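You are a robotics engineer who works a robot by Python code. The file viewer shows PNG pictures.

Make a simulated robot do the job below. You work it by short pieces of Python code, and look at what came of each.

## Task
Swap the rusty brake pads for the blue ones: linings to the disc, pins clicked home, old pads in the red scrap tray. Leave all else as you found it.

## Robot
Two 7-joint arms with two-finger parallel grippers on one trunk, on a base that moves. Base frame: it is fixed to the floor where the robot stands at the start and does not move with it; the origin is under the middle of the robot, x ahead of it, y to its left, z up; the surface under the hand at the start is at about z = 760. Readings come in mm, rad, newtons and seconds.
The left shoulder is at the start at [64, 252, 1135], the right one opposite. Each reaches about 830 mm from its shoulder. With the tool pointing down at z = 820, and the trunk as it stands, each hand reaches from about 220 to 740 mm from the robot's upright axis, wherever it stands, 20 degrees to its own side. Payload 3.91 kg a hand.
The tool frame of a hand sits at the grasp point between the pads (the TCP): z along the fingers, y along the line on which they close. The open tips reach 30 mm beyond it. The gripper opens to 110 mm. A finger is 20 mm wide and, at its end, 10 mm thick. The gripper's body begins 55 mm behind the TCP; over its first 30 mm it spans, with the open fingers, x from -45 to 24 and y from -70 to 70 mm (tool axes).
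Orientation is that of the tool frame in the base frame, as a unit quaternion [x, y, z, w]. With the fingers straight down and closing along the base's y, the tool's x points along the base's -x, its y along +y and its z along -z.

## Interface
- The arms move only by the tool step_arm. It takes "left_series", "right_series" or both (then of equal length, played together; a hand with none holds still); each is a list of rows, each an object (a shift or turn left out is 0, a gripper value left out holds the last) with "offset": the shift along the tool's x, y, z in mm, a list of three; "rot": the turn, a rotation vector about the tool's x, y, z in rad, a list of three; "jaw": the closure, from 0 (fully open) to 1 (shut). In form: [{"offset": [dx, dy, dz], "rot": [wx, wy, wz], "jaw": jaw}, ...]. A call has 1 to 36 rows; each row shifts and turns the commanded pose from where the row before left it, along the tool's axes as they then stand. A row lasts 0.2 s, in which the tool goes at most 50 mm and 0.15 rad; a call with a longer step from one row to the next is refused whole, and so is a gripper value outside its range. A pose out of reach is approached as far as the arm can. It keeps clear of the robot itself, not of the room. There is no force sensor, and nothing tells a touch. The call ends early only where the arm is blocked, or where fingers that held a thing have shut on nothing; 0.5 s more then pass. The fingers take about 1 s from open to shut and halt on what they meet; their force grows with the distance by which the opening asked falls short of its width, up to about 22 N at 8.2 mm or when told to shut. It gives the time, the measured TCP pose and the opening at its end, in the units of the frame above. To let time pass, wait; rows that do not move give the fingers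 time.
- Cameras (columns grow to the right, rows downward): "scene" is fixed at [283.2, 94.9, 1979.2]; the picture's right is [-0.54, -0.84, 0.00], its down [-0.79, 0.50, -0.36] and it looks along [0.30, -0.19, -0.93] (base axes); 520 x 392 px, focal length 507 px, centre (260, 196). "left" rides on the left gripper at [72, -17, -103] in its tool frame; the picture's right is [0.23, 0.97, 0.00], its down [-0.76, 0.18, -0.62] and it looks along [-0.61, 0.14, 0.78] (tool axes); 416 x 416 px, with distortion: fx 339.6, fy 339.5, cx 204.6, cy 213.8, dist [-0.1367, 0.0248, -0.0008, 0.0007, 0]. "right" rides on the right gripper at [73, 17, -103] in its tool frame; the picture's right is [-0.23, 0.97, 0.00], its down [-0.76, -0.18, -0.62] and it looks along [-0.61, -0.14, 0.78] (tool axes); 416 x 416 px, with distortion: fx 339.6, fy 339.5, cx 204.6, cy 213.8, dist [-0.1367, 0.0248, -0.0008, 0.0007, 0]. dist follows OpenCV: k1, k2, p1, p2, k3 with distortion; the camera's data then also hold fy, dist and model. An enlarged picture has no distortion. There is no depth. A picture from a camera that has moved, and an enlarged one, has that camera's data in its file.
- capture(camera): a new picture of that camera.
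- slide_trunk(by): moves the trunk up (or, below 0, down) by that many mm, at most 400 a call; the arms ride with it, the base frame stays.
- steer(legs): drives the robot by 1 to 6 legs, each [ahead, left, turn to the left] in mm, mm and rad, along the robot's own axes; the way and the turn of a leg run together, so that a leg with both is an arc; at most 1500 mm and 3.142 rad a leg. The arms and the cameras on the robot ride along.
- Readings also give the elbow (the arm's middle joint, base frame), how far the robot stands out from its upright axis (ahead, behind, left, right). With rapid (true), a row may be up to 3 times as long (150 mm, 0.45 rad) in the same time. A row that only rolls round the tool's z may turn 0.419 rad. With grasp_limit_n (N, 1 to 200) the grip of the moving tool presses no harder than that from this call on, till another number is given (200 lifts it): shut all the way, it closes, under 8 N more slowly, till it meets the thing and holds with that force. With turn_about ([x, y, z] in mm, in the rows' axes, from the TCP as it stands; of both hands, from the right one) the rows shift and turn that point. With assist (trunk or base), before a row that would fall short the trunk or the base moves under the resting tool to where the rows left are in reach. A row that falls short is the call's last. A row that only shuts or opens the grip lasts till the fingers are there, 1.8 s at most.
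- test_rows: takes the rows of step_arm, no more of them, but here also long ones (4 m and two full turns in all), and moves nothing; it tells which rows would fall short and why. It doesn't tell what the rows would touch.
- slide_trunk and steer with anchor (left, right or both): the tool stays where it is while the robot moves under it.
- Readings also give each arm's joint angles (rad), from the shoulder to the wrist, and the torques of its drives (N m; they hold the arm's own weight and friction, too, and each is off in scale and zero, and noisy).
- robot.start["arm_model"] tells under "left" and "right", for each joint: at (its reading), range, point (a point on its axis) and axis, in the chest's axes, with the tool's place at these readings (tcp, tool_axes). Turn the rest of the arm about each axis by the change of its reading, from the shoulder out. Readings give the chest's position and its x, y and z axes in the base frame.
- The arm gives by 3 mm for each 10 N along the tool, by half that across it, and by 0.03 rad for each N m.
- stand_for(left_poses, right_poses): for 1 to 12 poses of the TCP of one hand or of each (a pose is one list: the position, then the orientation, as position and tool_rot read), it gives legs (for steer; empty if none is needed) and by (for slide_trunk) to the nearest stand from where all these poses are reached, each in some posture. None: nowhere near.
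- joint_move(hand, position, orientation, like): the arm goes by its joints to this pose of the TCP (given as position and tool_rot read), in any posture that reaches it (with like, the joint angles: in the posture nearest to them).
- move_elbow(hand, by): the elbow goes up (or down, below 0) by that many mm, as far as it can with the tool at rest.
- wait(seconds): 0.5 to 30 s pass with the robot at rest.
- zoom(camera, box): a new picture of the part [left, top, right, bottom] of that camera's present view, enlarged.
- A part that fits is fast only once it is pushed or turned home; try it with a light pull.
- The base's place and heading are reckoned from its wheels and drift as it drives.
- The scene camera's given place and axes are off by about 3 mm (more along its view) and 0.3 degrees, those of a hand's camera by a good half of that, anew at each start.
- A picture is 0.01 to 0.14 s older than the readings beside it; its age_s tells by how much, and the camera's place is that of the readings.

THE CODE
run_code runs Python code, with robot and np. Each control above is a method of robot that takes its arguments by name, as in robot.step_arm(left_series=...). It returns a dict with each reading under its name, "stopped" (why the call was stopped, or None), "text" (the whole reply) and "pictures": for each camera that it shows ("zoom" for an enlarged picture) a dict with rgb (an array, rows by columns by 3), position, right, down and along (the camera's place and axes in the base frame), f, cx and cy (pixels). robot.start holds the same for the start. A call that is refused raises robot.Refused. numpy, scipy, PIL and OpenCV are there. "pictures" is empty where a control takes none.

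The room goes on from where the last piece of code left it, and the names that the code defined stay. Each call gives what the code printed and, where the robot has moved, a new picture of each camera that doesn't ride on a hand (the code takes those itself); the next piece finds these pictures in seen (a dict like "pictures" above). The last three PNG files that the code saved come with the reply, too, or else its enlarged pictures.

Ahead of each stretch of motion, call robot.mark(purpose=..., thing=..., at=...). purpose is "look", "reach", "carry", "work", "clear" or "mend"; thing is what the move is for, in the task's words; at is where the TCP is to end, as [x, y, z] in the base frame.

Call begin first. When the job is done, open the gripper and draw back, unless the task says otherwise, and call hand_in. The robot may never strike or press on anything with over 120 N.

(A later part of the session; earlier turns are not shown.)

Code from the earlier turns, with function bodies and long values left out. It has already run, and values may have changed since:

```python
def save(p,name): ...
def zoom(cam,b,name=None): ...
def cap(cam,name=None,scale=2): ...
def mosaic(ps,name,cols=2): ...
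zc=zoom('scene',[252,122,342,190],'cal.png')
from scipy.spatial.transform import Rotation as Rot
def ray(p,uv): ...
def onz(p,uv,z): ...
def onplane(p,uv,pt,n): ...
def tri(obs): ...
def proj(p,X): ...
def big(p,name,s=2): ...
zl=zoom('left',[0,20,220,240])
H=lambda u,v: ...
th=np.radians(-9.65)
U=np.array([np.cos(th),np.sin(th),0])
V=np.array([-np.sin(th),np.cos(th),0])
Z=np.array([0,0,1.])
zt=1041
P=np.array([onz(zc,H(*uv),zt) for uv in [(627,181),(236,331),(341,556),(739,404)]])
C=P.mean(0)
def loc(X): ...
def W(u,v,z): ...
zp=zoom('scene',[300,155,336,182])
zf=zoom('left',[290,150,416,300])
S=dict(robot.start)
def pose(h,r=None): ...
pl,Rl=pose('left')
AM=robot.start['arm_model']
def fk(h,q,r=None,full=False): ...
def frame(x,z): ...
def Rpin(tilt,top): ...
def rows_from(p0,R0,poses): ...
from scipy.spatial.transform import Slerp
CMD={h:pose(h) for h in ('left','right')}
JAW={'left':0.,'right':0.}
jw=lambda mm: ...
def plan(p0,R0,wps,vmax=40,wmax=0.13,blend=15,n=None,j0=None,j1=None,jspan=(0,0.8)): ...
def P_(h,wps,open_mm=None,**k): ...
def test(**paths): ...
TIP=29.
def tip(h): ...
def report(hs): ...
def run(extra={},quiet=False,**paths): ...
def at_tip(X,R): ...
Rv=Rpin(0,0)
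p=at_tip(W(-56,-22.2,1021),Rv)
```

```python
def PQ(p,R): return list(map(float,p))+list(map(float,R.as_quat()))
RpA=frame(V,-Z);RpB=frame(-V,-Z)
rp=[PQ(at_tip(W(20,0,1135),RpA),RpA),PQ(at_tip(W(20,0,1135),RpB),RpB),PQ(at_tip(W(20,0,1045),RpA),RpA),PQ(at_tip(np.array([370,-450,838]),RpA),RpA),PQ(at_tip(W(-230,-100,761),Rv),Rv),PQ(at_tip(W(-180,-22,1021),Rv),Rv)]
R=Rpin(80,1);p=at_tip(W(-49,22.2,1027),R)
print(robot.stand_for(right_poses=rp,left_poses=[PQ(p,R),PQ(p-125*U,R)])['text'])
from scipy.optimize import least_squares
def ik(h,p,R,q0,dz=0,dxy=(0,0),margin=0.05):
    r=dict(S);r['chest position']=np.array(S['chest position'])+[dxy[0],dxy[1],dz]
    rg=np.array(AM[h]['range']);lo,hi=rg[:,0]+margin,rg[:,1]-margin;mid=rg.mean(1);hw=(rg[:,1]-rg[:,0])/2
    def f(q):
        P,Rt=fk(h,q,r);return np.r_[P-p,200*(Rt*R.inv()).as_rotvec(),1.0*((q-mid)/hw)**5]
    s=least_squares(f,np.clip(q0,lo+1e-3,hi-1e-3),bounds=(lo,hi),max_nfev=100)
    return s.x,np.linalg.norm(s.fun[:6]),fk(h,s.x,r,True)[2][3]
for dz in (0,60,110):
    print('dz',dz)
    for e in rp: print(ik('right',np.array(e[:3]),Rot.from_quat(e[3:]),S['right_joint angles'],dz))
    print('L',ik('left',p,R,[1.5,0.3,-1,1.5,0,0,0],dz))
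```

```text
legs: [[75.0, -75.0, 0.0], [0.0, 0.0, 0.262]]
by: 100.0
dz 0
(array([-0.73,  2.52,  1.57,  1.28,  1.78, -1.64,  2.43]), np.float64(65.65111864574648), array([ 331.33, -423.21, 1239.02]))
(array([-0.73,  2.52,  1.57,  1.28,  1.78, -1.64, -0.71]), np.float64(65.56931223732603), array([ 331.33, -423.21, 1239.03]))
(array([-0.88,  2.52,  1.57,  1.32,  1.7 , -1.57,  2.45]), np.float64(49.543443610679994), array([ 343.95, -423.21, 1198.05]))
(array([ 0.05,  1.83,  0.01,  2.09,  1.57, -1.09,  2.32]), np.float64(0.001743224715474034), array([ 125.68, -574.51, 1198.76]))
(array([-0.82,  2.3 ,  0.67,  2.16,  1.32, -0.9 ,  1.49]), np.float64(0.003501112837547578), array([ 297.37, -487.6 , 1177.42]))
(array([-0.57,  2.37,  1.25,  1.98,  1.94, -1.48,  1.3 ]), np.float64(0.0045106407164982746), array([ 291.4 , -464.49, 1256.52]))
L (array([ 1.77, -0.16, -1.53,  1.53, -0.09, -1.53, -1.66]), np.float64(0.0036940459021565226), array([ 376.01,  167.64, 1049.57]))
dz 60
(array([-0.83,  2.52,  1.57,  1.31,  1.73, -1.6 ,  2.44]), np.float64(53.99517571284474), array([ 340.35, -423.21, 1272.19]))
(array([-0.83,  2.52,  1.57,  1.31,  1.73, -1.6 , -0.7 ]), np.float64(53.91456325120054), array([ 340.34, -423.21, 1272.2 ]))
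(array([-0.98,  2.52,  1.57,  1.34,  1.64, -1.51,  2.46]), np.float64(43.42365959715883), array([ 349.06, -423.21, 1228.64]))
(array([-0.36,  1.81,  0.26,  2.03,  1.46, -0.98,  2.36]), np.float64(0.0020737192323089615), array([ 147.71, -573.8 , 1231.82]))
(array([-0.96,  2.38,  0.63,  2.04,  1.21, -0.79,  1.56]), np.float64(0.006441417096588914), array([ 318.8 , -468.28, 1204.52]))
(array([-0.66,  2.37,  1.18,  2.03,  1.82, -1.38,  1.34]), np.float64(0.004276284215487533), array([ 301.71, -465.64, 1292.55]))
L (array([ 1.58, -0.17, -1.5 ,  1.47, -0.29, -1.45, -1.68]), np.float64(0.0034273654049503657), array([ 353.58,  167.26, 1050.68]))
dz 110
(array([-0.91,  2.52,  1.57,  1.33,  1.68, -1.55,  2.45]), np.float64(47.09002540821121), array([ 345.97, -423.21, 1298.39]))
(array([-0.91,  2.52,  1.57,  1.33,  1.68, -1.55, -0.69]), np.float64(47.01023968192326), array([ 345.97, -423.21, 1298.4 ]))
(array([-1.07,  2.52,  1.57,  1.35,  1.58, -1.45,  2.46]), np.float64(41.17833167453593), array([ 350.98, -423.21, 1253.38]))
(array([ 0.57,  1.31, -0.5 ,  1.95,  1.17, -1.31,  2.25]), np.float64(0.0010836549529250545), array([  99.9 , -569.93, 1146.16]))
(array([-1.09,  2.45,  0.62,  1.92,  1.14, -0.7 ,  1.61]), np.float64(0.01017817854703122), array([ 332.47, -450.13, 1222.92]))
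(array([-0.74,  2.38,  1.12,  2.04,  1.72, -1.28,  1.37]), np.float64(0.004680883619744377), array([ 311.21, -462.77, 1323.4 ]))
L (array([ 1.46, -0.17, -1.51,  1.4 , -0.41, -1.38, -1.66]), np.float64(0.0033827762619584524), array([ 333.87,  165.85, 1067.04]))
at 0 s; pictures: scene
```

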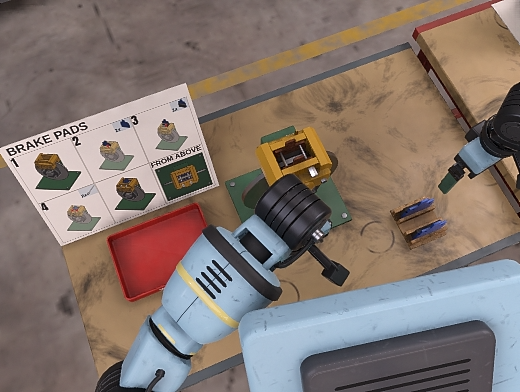

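```python
seed=[1.8,0.5,-1.0,1.3,1.2,-1.6,1.0]
def Rtray(az,tilt,sg):
    d=np.array([np.cos(np.radians(az)),np.sin(np.radians(az)),0]);t=np.radians(tilt)
    return frame(sg*np.cross(Z,d),np.sin(t)*d-np.cos(t)*Z)
extra=[PQ(at_tip(W(-56,-22,1021),Rv),Rv)]
for X in ([660,50,770],[680,150,770]):
    for sg in (1,-1):
        R=Rtray(40,40,sg);extra.append(PQ(np.array(X)-R.apply([0,0,100]),R))
for dz in (0,60,110):
    print('dz',dz)
    for e in rp+extra: print(ik('right',np.array(e[:3]),Rot.from_quat(e[3:]),seed,dz))
```

```text
dz 0
(array([ 2.5 ,  0.23, -1.91,  0.66,  2.02, -1.79,  2.14]), np.float64(0.006118131557345041), array([ 363.97, -300.77, 1273.04]))
(array([ 2.5 ,  0.23, -1.9 ,  0.66,  2.02, -1.8 , -1.  ]), np.float64(0.006673317044047082), array([ 364.08, -301.24, 1272.64]))
(array([ 2.38,  0.36, -1.85,  0.93,  1.91, -1.64,  2.27]), np.float64(0.0021282171457299216), array([ 370.42, -342.07, 1232.53]))
(array([ 1.4 ,  1.54, -1.17,  2.09,  1.44, -1.37,  2.3 ]), np.float64(0.0015778346173756957), array([  99.85, -584.51, 1121.91]))
(array([ 1.63,  1.06, -1.61,  2.16,  1.17, -1.36,  1.32]), np.float64(0.0010196302834227231), array([ 237.58, -527.25, 1056.74]))
(array([ 2.42,  0.8 , -1.7 ,  1.98,  1.87, -1.59,  1.34]), np.float64(0.0015438060917880255), array([ 301.14, -469.97, 1224.09]))
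(array([ 2.38,  0.62, -1.78,  1.46,  1.85, -1.59,  0.98]), np.float64(0.0016585278222041337), array([ 337.1 , -422.16, 1224.88]))
(array([ 1.37,  0.25, -1.03,  1.5 ,  0.68, -1.13,  1.88]), np.float64(0.0005315761390096996), array([ 330.38, -310.18,  941.08]))
(array([ 1.56,  0.33, -1.32,  1.5 ,  0.8 , -0.98, -1.08]), np.float64(0.001713006164208849), array([ 354.84, -332.51,  990.73]))
(array([ 1.58,  0.01, -1.29,  1.15,  0.76, -0.97,  2.02]), np.float64(0.0008200004583866297), array([ 366.24, -226.84,  994.34]))
(array([ 1.68,  0.03, -1.45,  1.15,  0.86, -0.89, -1.03]), np.float64(0.0006738577219064729), array([ 376.9 , -232.39, 1019.05]))
dz 60
(array([ 2.43,  0.33, -1.86,  0.86,  1.95, -1.69,  2.24]), np.float64(0.002807127240377306), array([ 367.96, -332.08, 1307.6 ]))
(array([ 2.42,  0.33, -1.85,  0.86,  1.94, -1.69, -0.9 ]), np.float64(0.003288033891606897), array([ 368.29, -332.67, 1306.31]))
(array([ 2.27,  0.4 , -1.81,  1.01,  1.83, -1.56,  2.32]), np.float64(0.0014950427675616915), array([ 375.15, -354.98, 1259.51]))
(array([ 0.94,  1.47, -0.85,  2.03,  1.31, -1.28,  2.3 ]), np.float64(0.001374150408902298), array([ 107.37, -581.19, 1152.41]))
(array([ 1.43,  1.  , -1.54,  2.04,  1.04, -1.3 ,  1.28]), np.float64(0.00041387736869310946), array([ 231.68, -516.77, 1077.31]))
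(array([ 2.29,  0.81, -1.73,  2.03,  1.74, -1.52,  1.37]), np.float64(0.0009337917807397545), array([ 307.66, -473.57, 1252.16]))
(array([ 2.26,  0.64, -1.77,  1.51,  1.75, -1.52,  1.01]), np.float64(0.001087240704967517), array([ 342.43, -428.4 , 1250.11]))
(array([ 1.3 ,  0.23, -1.07,  1.4 ,  0.63, -1.  ,  1.85]), np.float64(0.0035371172544946946), array([ 316.32, -303.95,  981.43]))
(array([ 1.45,  0.29, -1.31,  1.4 ,  0.72, -0.89, -1.13]), np.float64(0.002197358529147466), array([ 339.42, -320.99, 1018.04]))
(array([ 1.51, -0.03, -1.34,  1.03,  0.73, -0.84,  2.  ]), np.float64(0.0010931594293905808), array([ 354.06, -214.97, 1032.87]))
(array([ 1.58, -0.01, -1.47,  1.03,  0.8 , -0.78, -1.07]), np.float64(0.0010234407746493666), array([ 363.06, -218.33, 1049.4 ]))
dz 110
(array([ 2.34,  0.37, -1.83,  0.96,  1.88, -1.61,  2.29]), np.float64(0.001831057115433624), array([ 372.06, -347.3 , 1331.92]))
(array([ 2.33,  0.38, -1.81,  0.96,  1.87, -1.62, -0.84]), np.float64(0.0021468445317835926), array([ 372.42, -347.98, 1329.88]))
(array([ 2.17,  0.42, -1.77,  1.04,  1.75, -1.5 ,  2.34]), np.float64(0.0013766708635824685), array([ 378.29, -360.03, 1279.34]))
(array([ 0.68,  1.35, -0.65,  1.95,  1.19, -1.27,  2.27]), np.float64(0.00391767682330259), array([ 106.33, -573.1 , 1160.02]))
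(array([ 1.28,  0.94, -1.48,  1.92,  0.95, -1.25,  1.23]), np.float64(0.00023247453488991), array([ 224.39, -504.55, 1094.66]))
(array([ 2.17,  0.81, -1.74,  2.04,  1.62, -1.46,  1.38]), np.float64(0.0006836216419194607), array([ 312.28, -474.28, 1271.93]))
(array([ 2.15,  0.65, -1.74,  1.52,  1.66, -1.47,  1.02]), np.float64(0.0007859902925743013), array([ 345.76, -430.2 , 1269.09]))
(array([ 1.22,  0.19, -1.04,  1.28,  0.59, -0.89,  1.78]), np.float64(0.0001854244001079985), array([ 301.71, -289.91, 1012.5 ]))
(array([ 1.36,  0.25, -1.28,  1.28,  0.68, -0.8 , -1.19]), np.float64(0.0005531582694357898), array([ 325.31, -306.32, 1043.2 ]))
(array([ 1.47, -0.08, -1.4 ,  0.87,  0.74, -0.7 ,  1.96]), np.float64(0.0018239519625795832), array([ 344.4 , -197.6 , 1071.17]))
(array([ 1.51, -0.07, -1.48,  0.87,  0.79, -0.67, -1.13]), np.float64(0.0018655485878042468), array([ 349.86, -199.1 , 1079.86]))
at 0 s; pictures: none, as the robot has not moved
```

```python
RL=Rpin(80,1)
pg=at_tip(W(-49,22.2,1027),RL)
robot.mark(purpose='reach',thing='left pin',at=pg.tolist())
pa=P_('left',[(pg-50*U+3*Z,RL)],open_mm=32)
t=test(left=pa);print(t)
if 'every row' in t:
    r=run(left=pa)
    L1=cap('left','L1.png')
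    zc2=zoom('scene',[252,122,342,190]);big(zc2,'cal.png')
```

```text
every row is in reach
left tcp [ 506.6 -163.8 1034.9] tip loc [ -98.35   22.01 1029.82] err uvz [ 0.66 -0.13 -0.14] rot err deg [-0.03  0.1  -0.12] open 32.1 q [2.217, -0.225, -1.897, 1.702, -2.798, 1.627, 1.97]
t 5.7 chest [46.3, -0.5, 1142.8] base [-0.9, -2.6, 0.001]
at 6 s; pictures: scene, L1.png, cal.png
```

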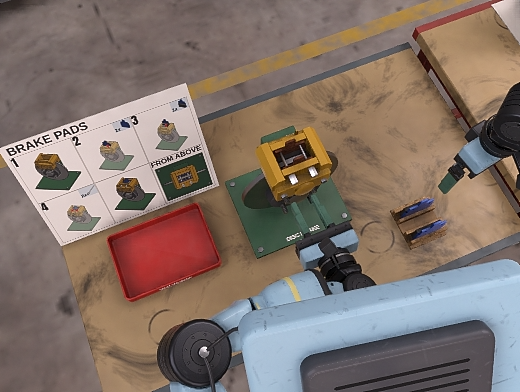

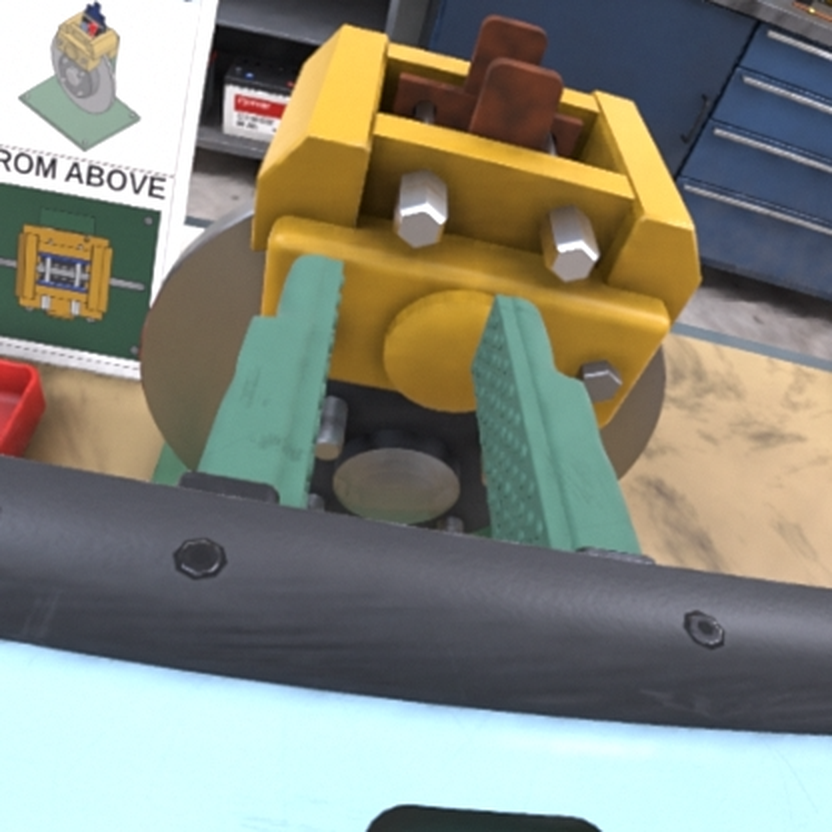

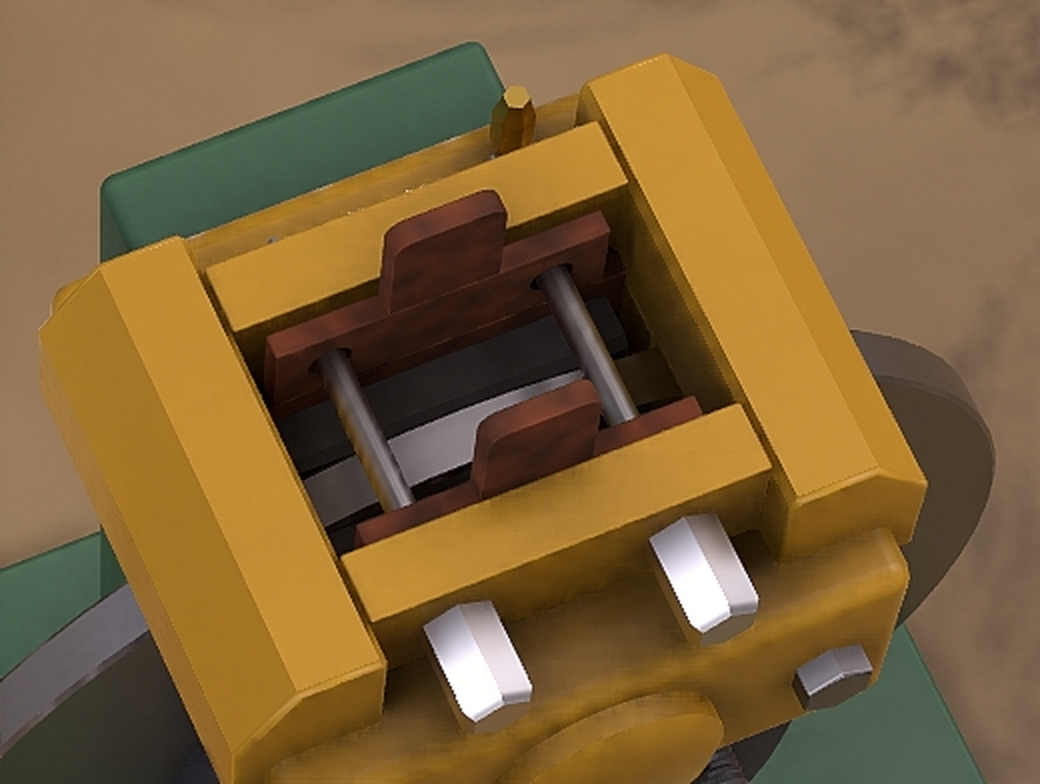

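```python
L1z=zoom('left',[140,5,320,185]);big(L1z,'L1z.png',3)
s1=zoom('scene',[270,160,335,209]);big(s1,'s1.png')
L1c=zoom('left',[0,90,80,170]);big(L1c,'L1c.png',2)
poseL1=pose('left')
```

```text
at 6 s; pictures: L1z.png, s1.png, L1c.png
```

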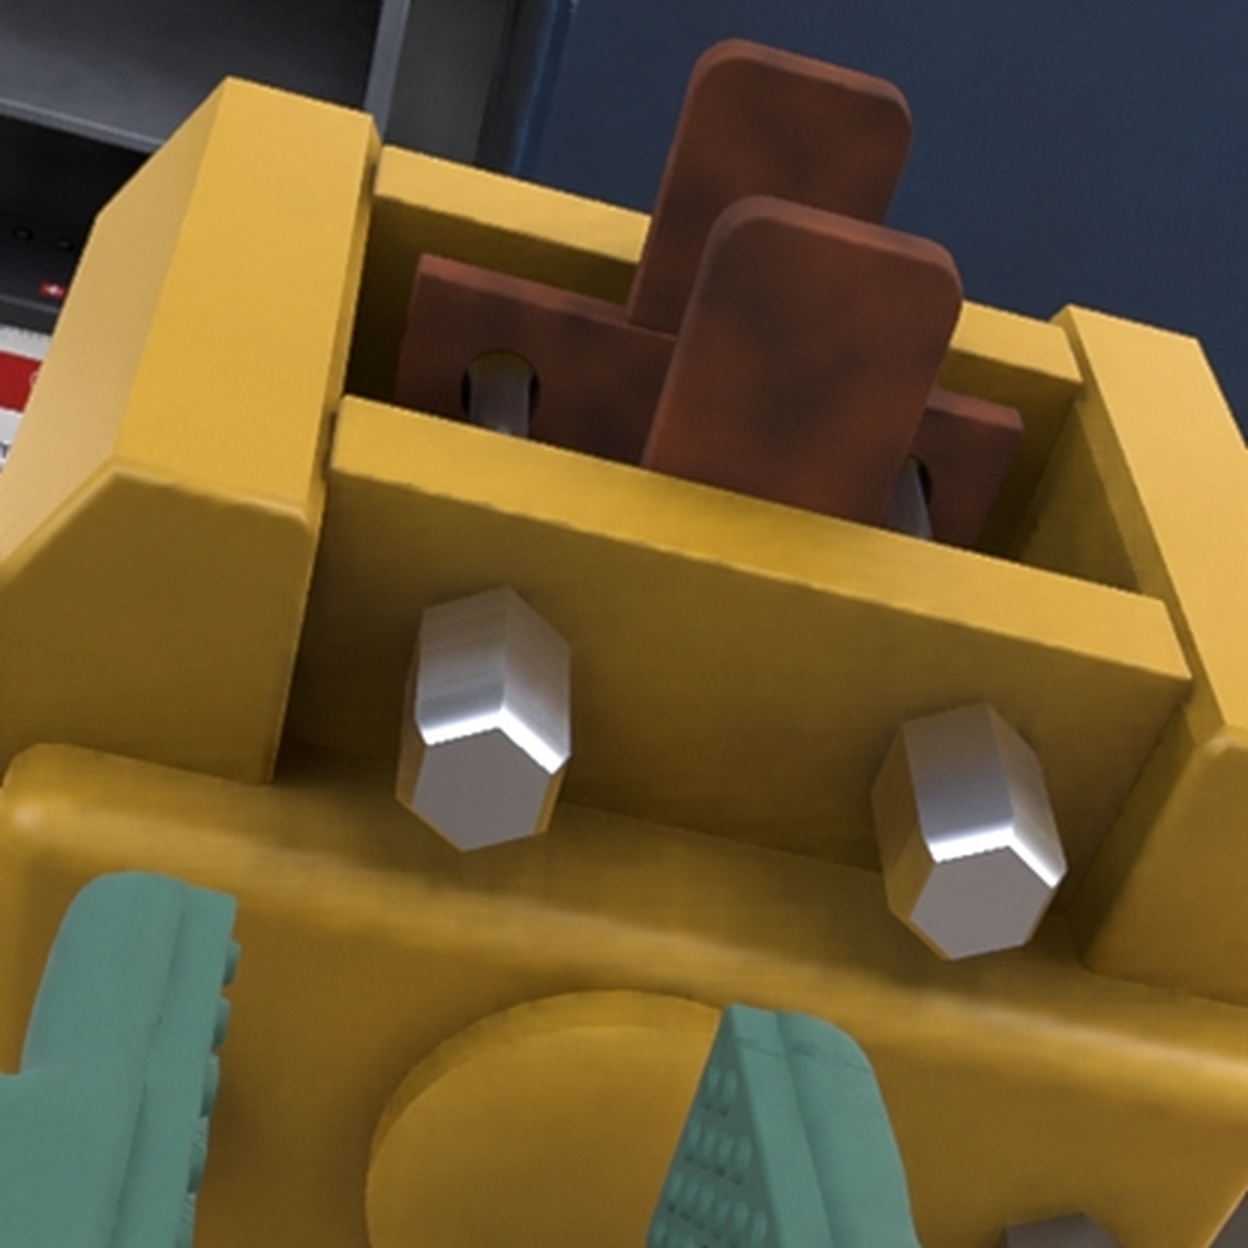

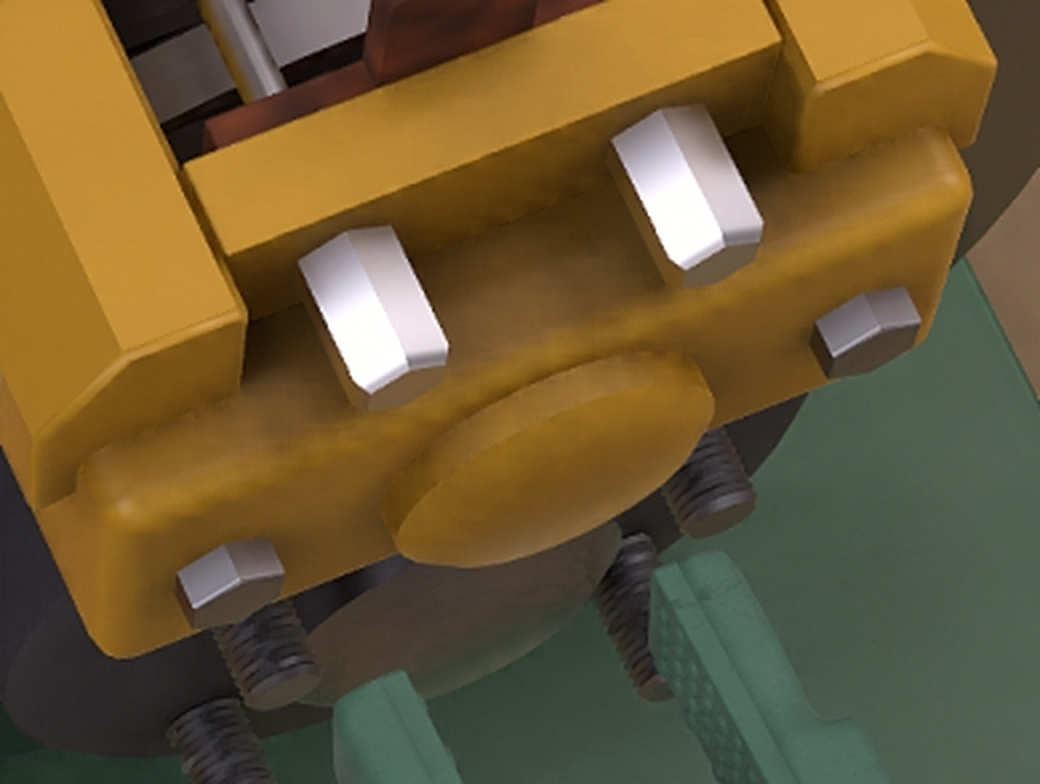

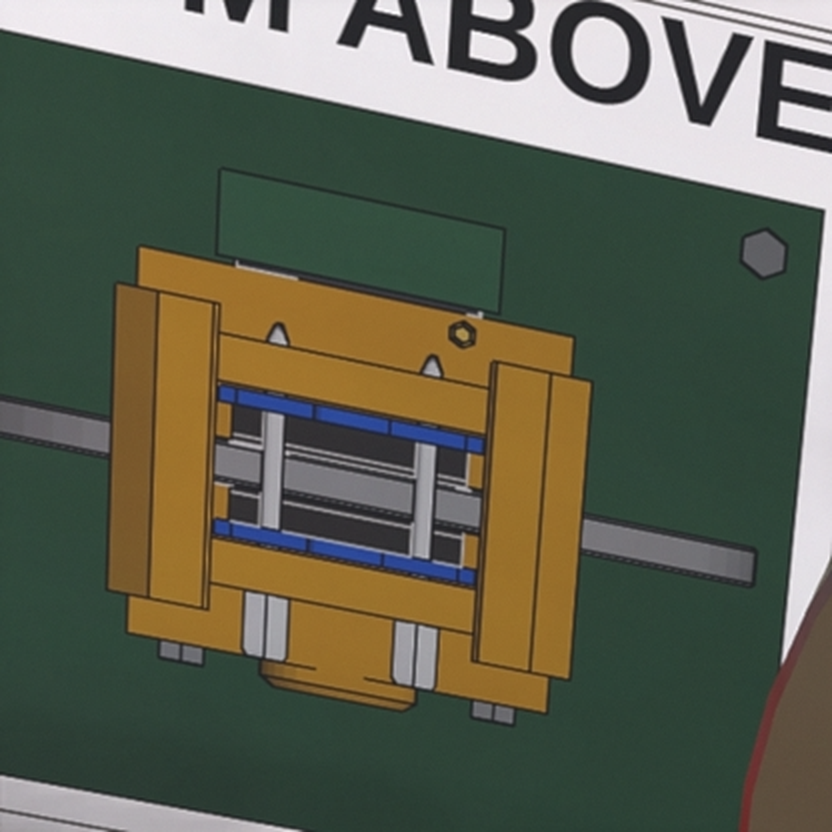

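```python
T3=lambda u,v:(u/3,v/3)
def tl(obs):
    X,e=tri(obs);return loc(X),e
for n,l,s,pp in [('nw front +v',(331,469),(227,258),s1),('nw front -v',(1191,681),(779,42),s1),('nw back +v',(343,395),(184,163),s1),('nw back -v',(1160,601),(739,404),zc),
 ('fw front +v',(374,195),(236,331),zc),('fw back +v',(383,146),(206,268),zc),('fw front -v',(1081,381),(627,181),zc),
 ('Lhead ridge wall',(506,587),(346,231),s1),('Lhead ridge end',(503,708),(408,358),s1),('Lhead end top',(497,727),(410,370),s1),('Lhead end ul',(428,745),(370,393),s1),('Lhead end ur',(553,773),(445,364),s1),
 ('Rhead ridge wall',(985,703),(661,109),s1),('Rhead ridge end',(1007,826),(723,234),s1),('Rhead end top',(1003,847),(724,246),s1),('Rhead end ul',(936,863),(685,269),s1),('Rhead end ur',(1053,888),(759,242),s1),
 ('bridge +v front',(113,463),(122,352),s1),('bridge +v foot',(272,783),(240,387),s1),('bridge -v foot',(1087,968),(800,170),s1),
 ('finger +v',(236,897),(405,671),s1),('finger -v',(729,1005),(657,571),s1),
 ('far pad shoulder',(418,271),(277,362),zc),('far pad shoulder -v',(1022,428),(611,233),zc),('far tab root',(629,318),(391,316),zc),('far hole',(500,390),(331,361),zc),
 ('far tab top',(812,70),(449,217),zc),('near tab top',(846,232),(541,410),zc)]:
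    print(n,*tl([(L1z,T3(*l)),(pp,H(*s))]))
p,R=pose('left')
for y in (-16,16): print(loc(p+R.apply([9,y,29])))
for uv,y in [((236,897),-16.05),((729,1005),16.05)]:
    X=onplane(L1z,T3(*uv),p+R.apply([9.5,0,0]),R.apply([1,0,0]));print(R.inv().apply(X-p))
```

```text
nw front +v [ -37.22   37.86 1040.16] [0.68 0.68]
nw front -v [ -37.44  -38.97 1040.26] [0.74 0.74]
nw back +v [ -23.23   37.75 1040.31] [0.56 0.56]
nw back -v [ -23.93  -38.86 1040.53] [0.43 0.43]
fw front +v [  24.07   37.71 1040.3 ] [0.37 0.37]
fw back +v [  37.57   37.68 1040.49] [0.45 0.45]
fw front -v [  24.18  -39.17 1040.31] [0.48 0.48]
Lhead ridge wall [ -37.38   21.21 1033.9 ] [0.55 0.55]
Lhead ridge end [ -56.16   20.96 1033.37] [0.57 0.57]
Lhead end top [ -57.38   21.17 1032.31] [0.56 0.56]
Lhead end ul [ -57.16   26.29 1029.2 ] [0.68 0.68]
Lhead end ur [ -57.32   15.89 1029.35] [0.73 0.73]
Rhead ridge wall [ -37.63  -22.69 1033.98] [0.46 0.46]
Rhead ridge end [ -56.21  -22.61 1033.36] [0.27 0.27]
Rhead end top [ -57.33  -22.52 1032.05] [0.41 0.41]
Rhead end ul [ -57.32  -17.57 1029.2 ] [0.59 0.59]
Rhead end ur [ -57.79  -27.76 1029.66] [0.65 0.65]
bridge +v front [ -43.46   55.01 1039.29] [0.67 0.67]
bridge +v foot [ -44.73   38.   1014.65] [0.8 0.8]
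bridge -v foot [ -45.28  -40.57 1014.84] [0.05 0.05]
finger +v [ -95.84   39.48 1038.17] [0.72 0.72]
finger -v [ -96.17    5.49 1038.43] [0.42 0.42]
far pad shoulder [  17.2    32.32 1036.76] [0.66 0.66]
far pad shoulder -v [  17.35  -33.11 1036.75] [0.41 0.41]
far tab root [  17.26   10.22 1037.52] [0.49 0.49]
far hole [  17.72   21.29 1027.17] [0.53 0.53]
far tab top [  20.2    -0.79 1062.3 ] [0.36 0.36]
near tab top [ -20.04   -0.51 1062.1 ] [0.55 0.55]
[ -96.74   38.01 1038.67]
[ -96.81    6.01 1038.69]
[  9.5  -16.79  28.74]
[ 9.5  16.62 28.38]
at 6 s; pictures: none, as the robot has not moved
```

```python
pg=at_tip(W(-49.3,20.9,1027),RL)
robot.mark(purpose='reach',thing='left pin',at=pg.tolist())
pa=P_('left',[(pg,RL)],vmax=18,open_mm=24)
r=run(left=pa+[(pg,RL,1.0)])
gL0=pose('left')
L2z=zoom('left',[130,20,330,220]);big(L2z,'L2z.png',2)
s2=zoom('scene',[270,160,335,209]);big(s2,'s2.png')
print(S['left_joint torques'])
```

```text
left tcp [ 556.1 -174.4 1032.2] tip loc [ -47.78   19.93 1027.07] err uvz [ 1.53 -0.98  0.16] rot err deg [-0.01  0.18  0.04] open 14.0 q [2.197, -0.234, -1.916, 1.529, -2.81, 1.473, 1.93]
t 7.7 chest [46.2, -0.5, 1142.8] base [-0.9, -2.6, 0.001]
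[10.33, 1.62, 7.26, -0.85, -1.15, 0.27, 0.15]
at 8 s; pictures: scene, L2z.png, s2.png
```

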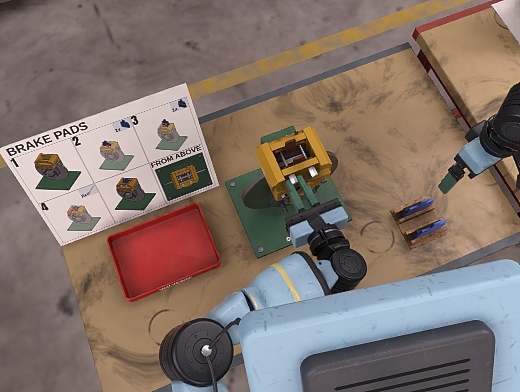

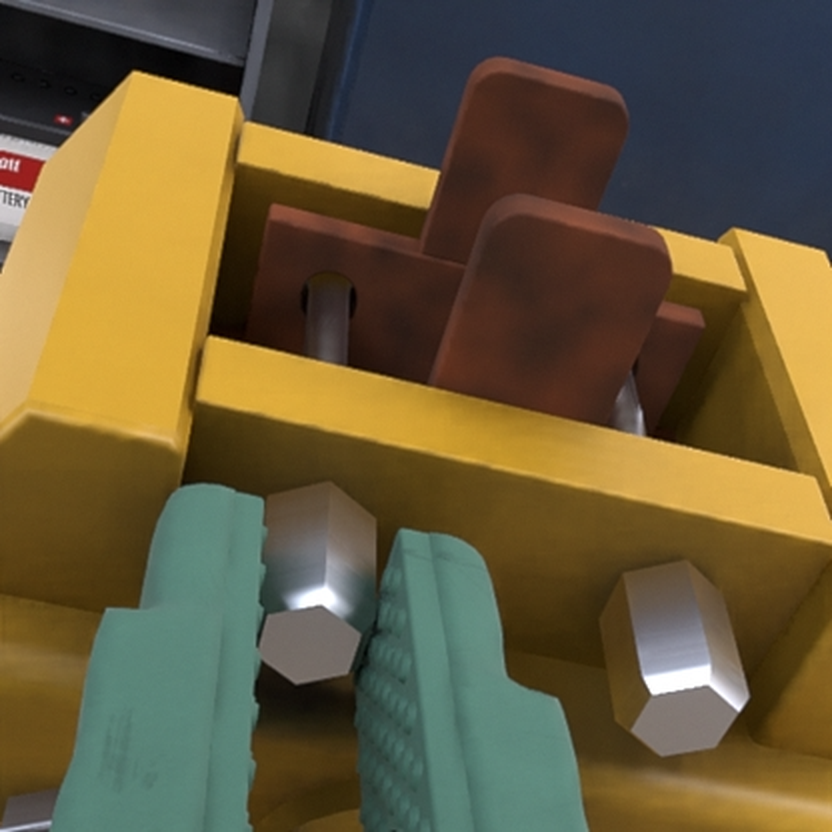

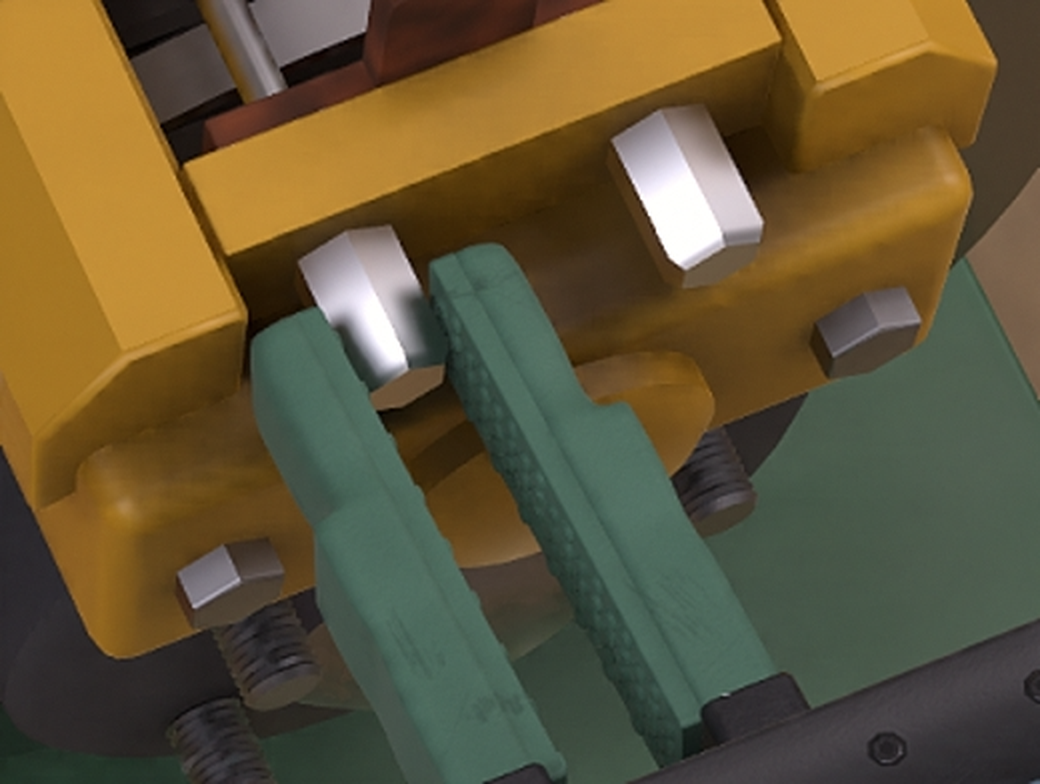

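```python
p1=at_tip(W(-60,20.5,1027),RL);p2=at_tip(W(-143,20.5,1027),RL)
robot.mark(purpose='work',thing='left pin',at=p2.tolist())
r=run(left=P_('left',[(p1,RL,4),(p2,RL,14)]))
L3z=zoom('left',[130,0,350,220]);big(L3z,'L3z.png',3)
s3=zoom('scene',[255,150,345,218]);big(s3,'s3.png')
gL1=pose('left')
print(S['left_joint torques'])
```

```text
STOPPED stopped in row 8 (left hand): the held thing left the tool; the commanded pose is now the measured one clock: 9.3
left_position: [502.9, -165.0, 1034.0]
left_tool_rot: [0.764, -0.064, 0.639, 0.055]
left_opening: 0.0
left_joint angles: [2.204, -0.227, -1.892, 1.71, -2.805, 1.642, 1.965]
left_joint torques: [8.72, 0.8, 7.31, -0.1, -1.2, 0.31, 0.2]
left_elbow: [381.7, 150.8, 1175.0]
right_position: [395.6, -441.4, 1138.1]
right_tool_rot: [0.0, 1.0, 0.0, 0.0]
right_opening: 109.9
right_joint angles: [0.358, 2.014, 0.394, 1.878, 2.072, -1.67, 0.447]
right_joint torques: [8.97, 10.64, 7.13, -2.83, -0.07, 0.04, -0.15]
right_elbow: [108.1, -551.1, 1284.9]
left joints allow a turn about the tool's z of: [0.0, -1.047]
trunk travel left (down, up): [-398.0, 117.0]
robot x, y, heading: [-1.0, -2.6, 0.001]
stands out: [535.0, 292.0, 318.0, 625.0]
chest position: [46.3, -0.6, 1142.8]
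chest axes: [[0.8908, 0.0001, -0.4545], [-0.0001, 1.0, 0.0001], [0.4545, -0.0001, 0.8908]]
stopped in row 8 (left hand): the held thing left the tool; the commanded pose is now the measured one
left tcp [ 502.9 -165.  1034. ] tip loc [-101.8    20.24 1028.88] err uvz [41.21 -0.23  1.96] rot err deg [-0.1   0.19 -0.03] open 0.0 q [2.204, -0.227, -1.892, 1.71, -2.805, 1.642, 1.965]
t 9.3 chest [46.3, -0.6, 1142.8] base [-1.0, -2.6, 0.001]
[8.72, 0.8, 7.31, -0.1, -1.2, 0.31, 0.2]
at 9 s; pictures: scene, L3z.png, s3.png
```

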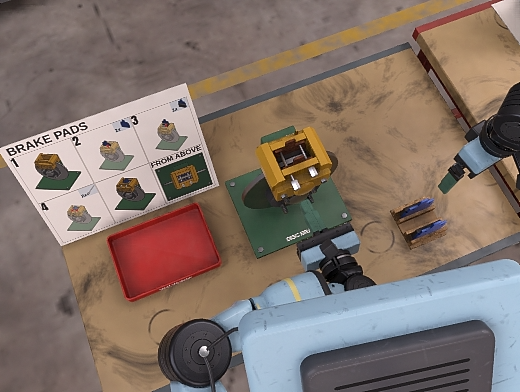

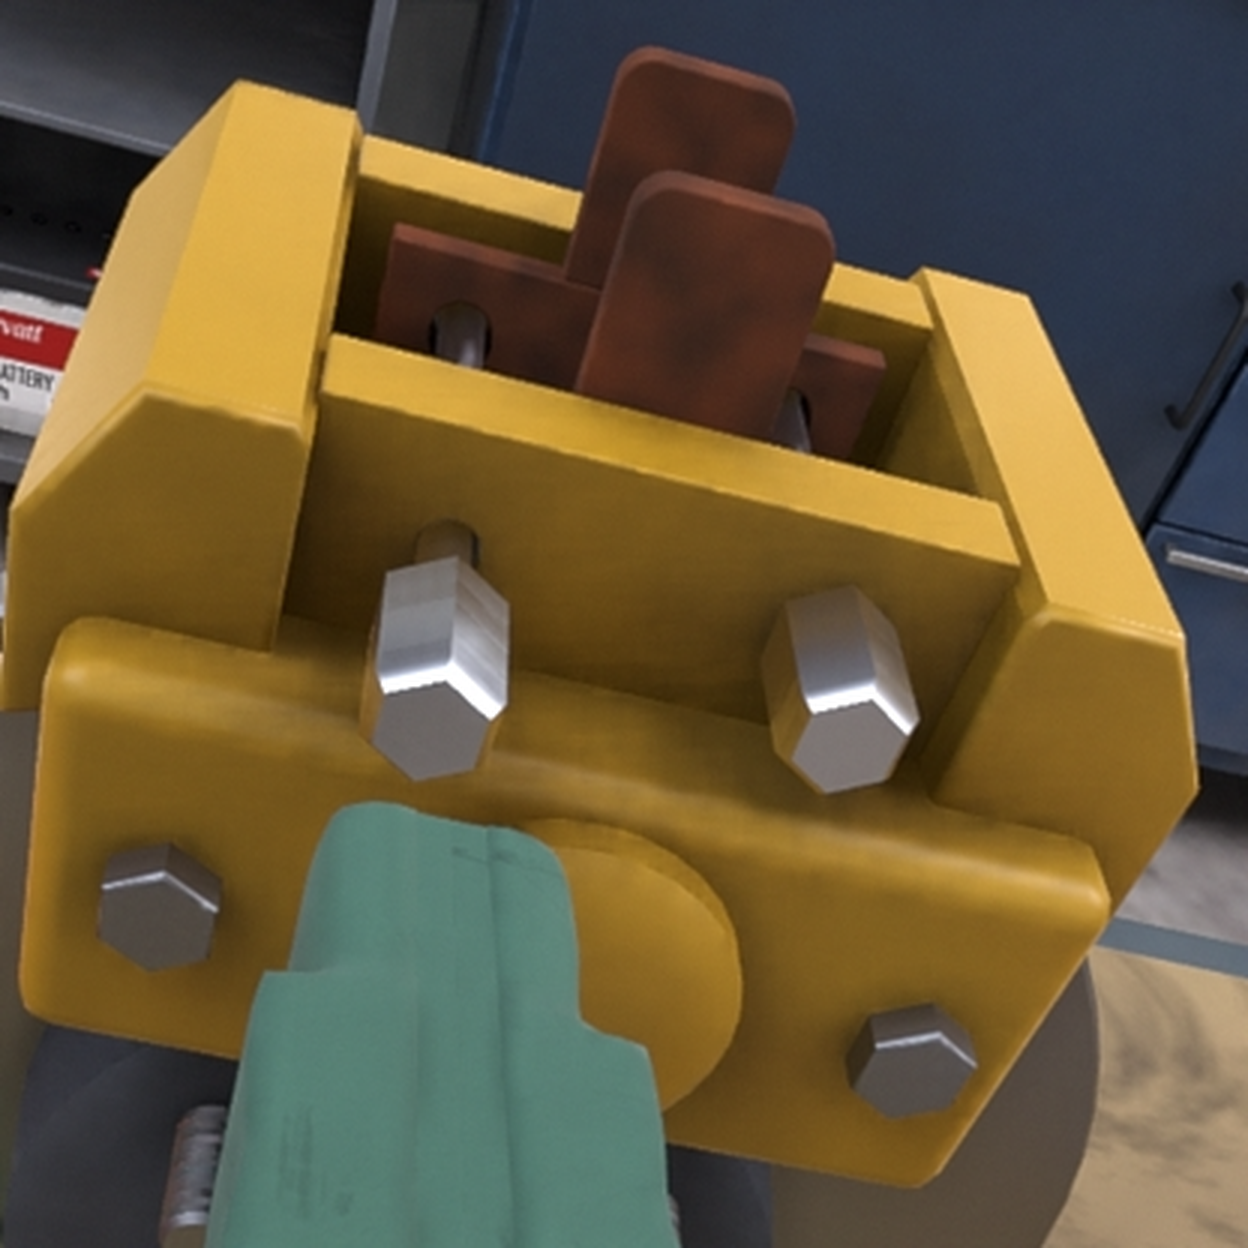

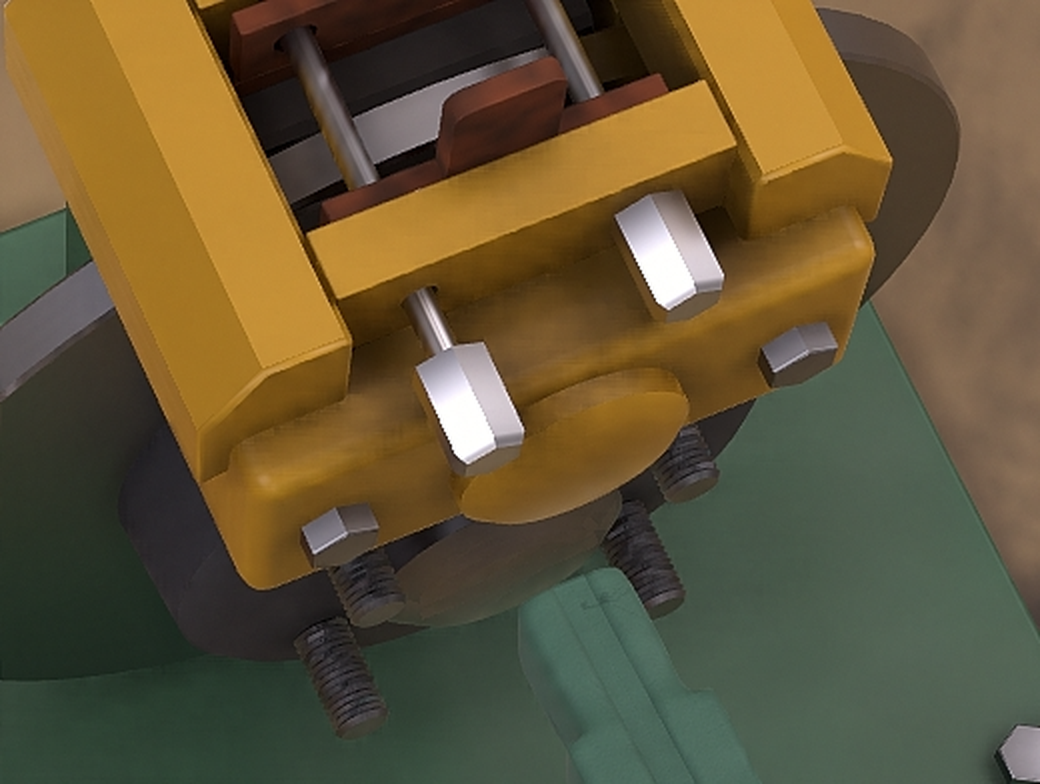

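```python
CMD['left']=pose('left');JAW['left']=1.0
for n,l,s in [('ridge front',(455,556),(449,347)),('ridge end',(449,660),(495,437)),('end top',(443,679),(496,447)),('ul',(384,695),(467,464)),('ur',(490,719),(521,442)),
  ('R end top',(869,700),(697,293)),('R ul',(811,713),(669,309)),('nw +v',(323,395),(338,299)),('nw -v',(1020,569),(736,146))]:
    print(n,*tl([(L3z,T3(*l)),(s3,H(*s))]))
print('hole',loc(onplane(s3,H(421,297),W(-37.3,0,0),U)))
for uv in [(416,548),(481,556),(452,519)]: print(loc(onplane(L3z,T3(*uv),W(-37.3,0,0),U)))
s3b=zoom('scene',[272,140,322,185]);big(s3b,'s3b.png')
_run=run
def run(extra={},quiet=False,**paths):
    r=_run(extra,quiet,**paths)
    if r['stopped']:
        for h in paths: CMD[h]=pose(h)
    return r
```

```text
ridge front [ -50.31   21.32 1033.62] [1.29 1.29]
ridge end [ -68.79   21.01 1033.05] [1.04 1.04]
end top [ -70.12   21.27 1031.73] [1.09 1.09]
ul [ -69.9    26.42 1028.44] [1.19 1.19]
ur [ -69.89   15.96 1028.5 ] [1.22 1.22]
R end top [ -57.98  -22.97 1033.14] [0.99 0.99]
R ul [ -57.75  -17.96 1030.09] [0.99 0.99]
nw +v [ -36.76   37.14 1040.18] [1.16 1.16]
nw -v [ -37.96  -39.33 1041.01] [1.27 1.27]
hole [ -37.3    21.72 1026.8 ]
[ -37.3    23.09 1026.96]
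[ -37.3   16.  1027.8]
[ -37.3    20.08 1031.13]
at 9 s; pictures: s3b.png
```

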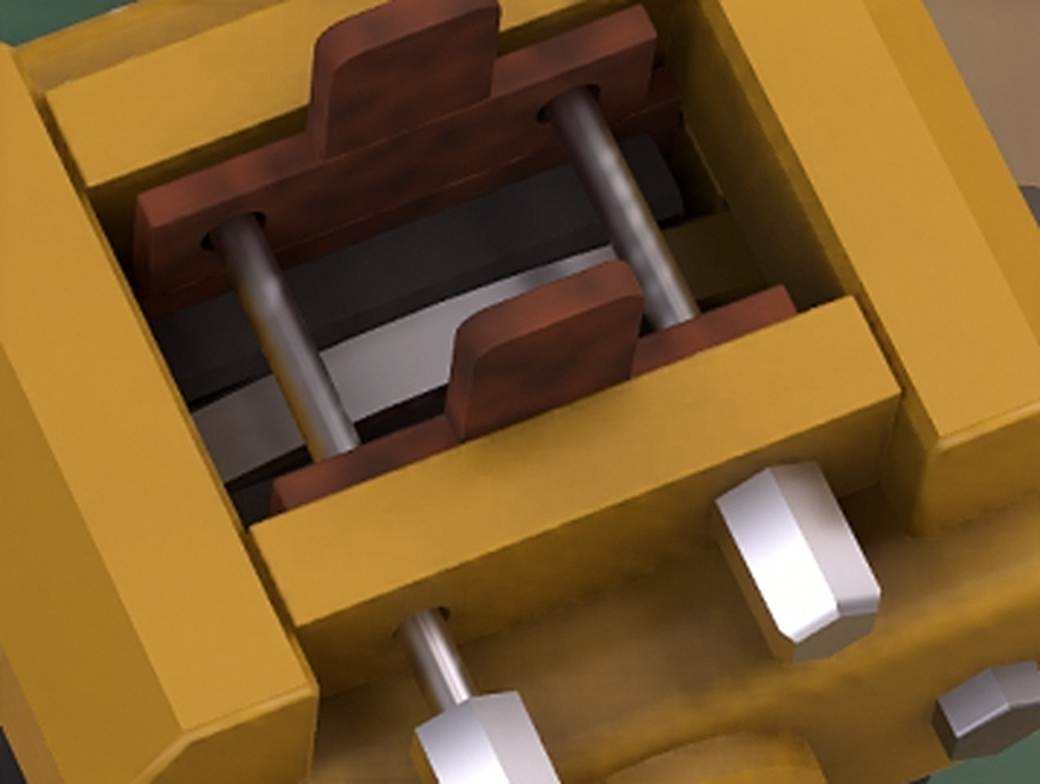

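```python
pg=at_tip(W(-53,20.5,1026.4),RL)
robot.mark(purpose='mend',thing='left pin',at=pg.tolist())
pa=P_('left',[(at_tip(W(-80,20.5,1026.4),RL),RL,6),(pg,RL,12)],open_mm=26,jspan=(0,0.3))
r=run(left=pa+[(pg,RL,None),(pg,RL,1.0)])
gL0=pose('left');tq0=np.array(S['left_joint torques'])
L2z=zoom('left',[130,20,330,220]);big(L2z,'L2z.png',2)
p1=at_tip(W(-73,20.5,1026.4),RL)
robot.mark(purpose='work',thing='left pin',at=at_tip(W(-135,20.5,1026.4),RL).tolist())
r=run(left=P_('left',[(p1,RL,4)]))
L3z=zoom('left',[130,20,330,220]);big(L3z,'L3z.png',2)
s3=zoom('scene',[255,140,345,208]);big(s3,'s3.png')
print(tq0,S['left_joint torques'])
```

```text
left tcp [ 550.7 -171.8 1031.1] tip loc [ -53.53   21.6  1026.02] err uvz [-0.53  1.08 -0.34] rot err deg [-0.02  0.1   0.04] open 13.9 q [2.206, -0.234, -1.923, 1.546, -2.806, 1.487, 1.944]
t 11.8 chest [47.4, -1.0, 1142.7] base [-0.9, -2.6, 0.001]
left tcp [ 537.8 -169.6 1030.9] tip loc [ -66.61   21.52 1025.9 ] err uvz [ 6.39  1.08 -0.54] rot err deg [-0.05 -0.06 -0.12] open 13.9 q [2.213, -0.23, -1.927, 1.604, -2.805, 1.532, 1.967]
t 13.5 chest [48.2, -0.6, 1142.7] base [-0.9, -2.6, 0.001]
[ 9.71  1.46  7.02 -0.68 -1.04  0.32  0.15] [9.05, -0.31, 7.49, 1.72, -0.21, 0.75, 0.2]
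at 14 s; pictures: scene, L2z.png, L3z.png, s3.png
```

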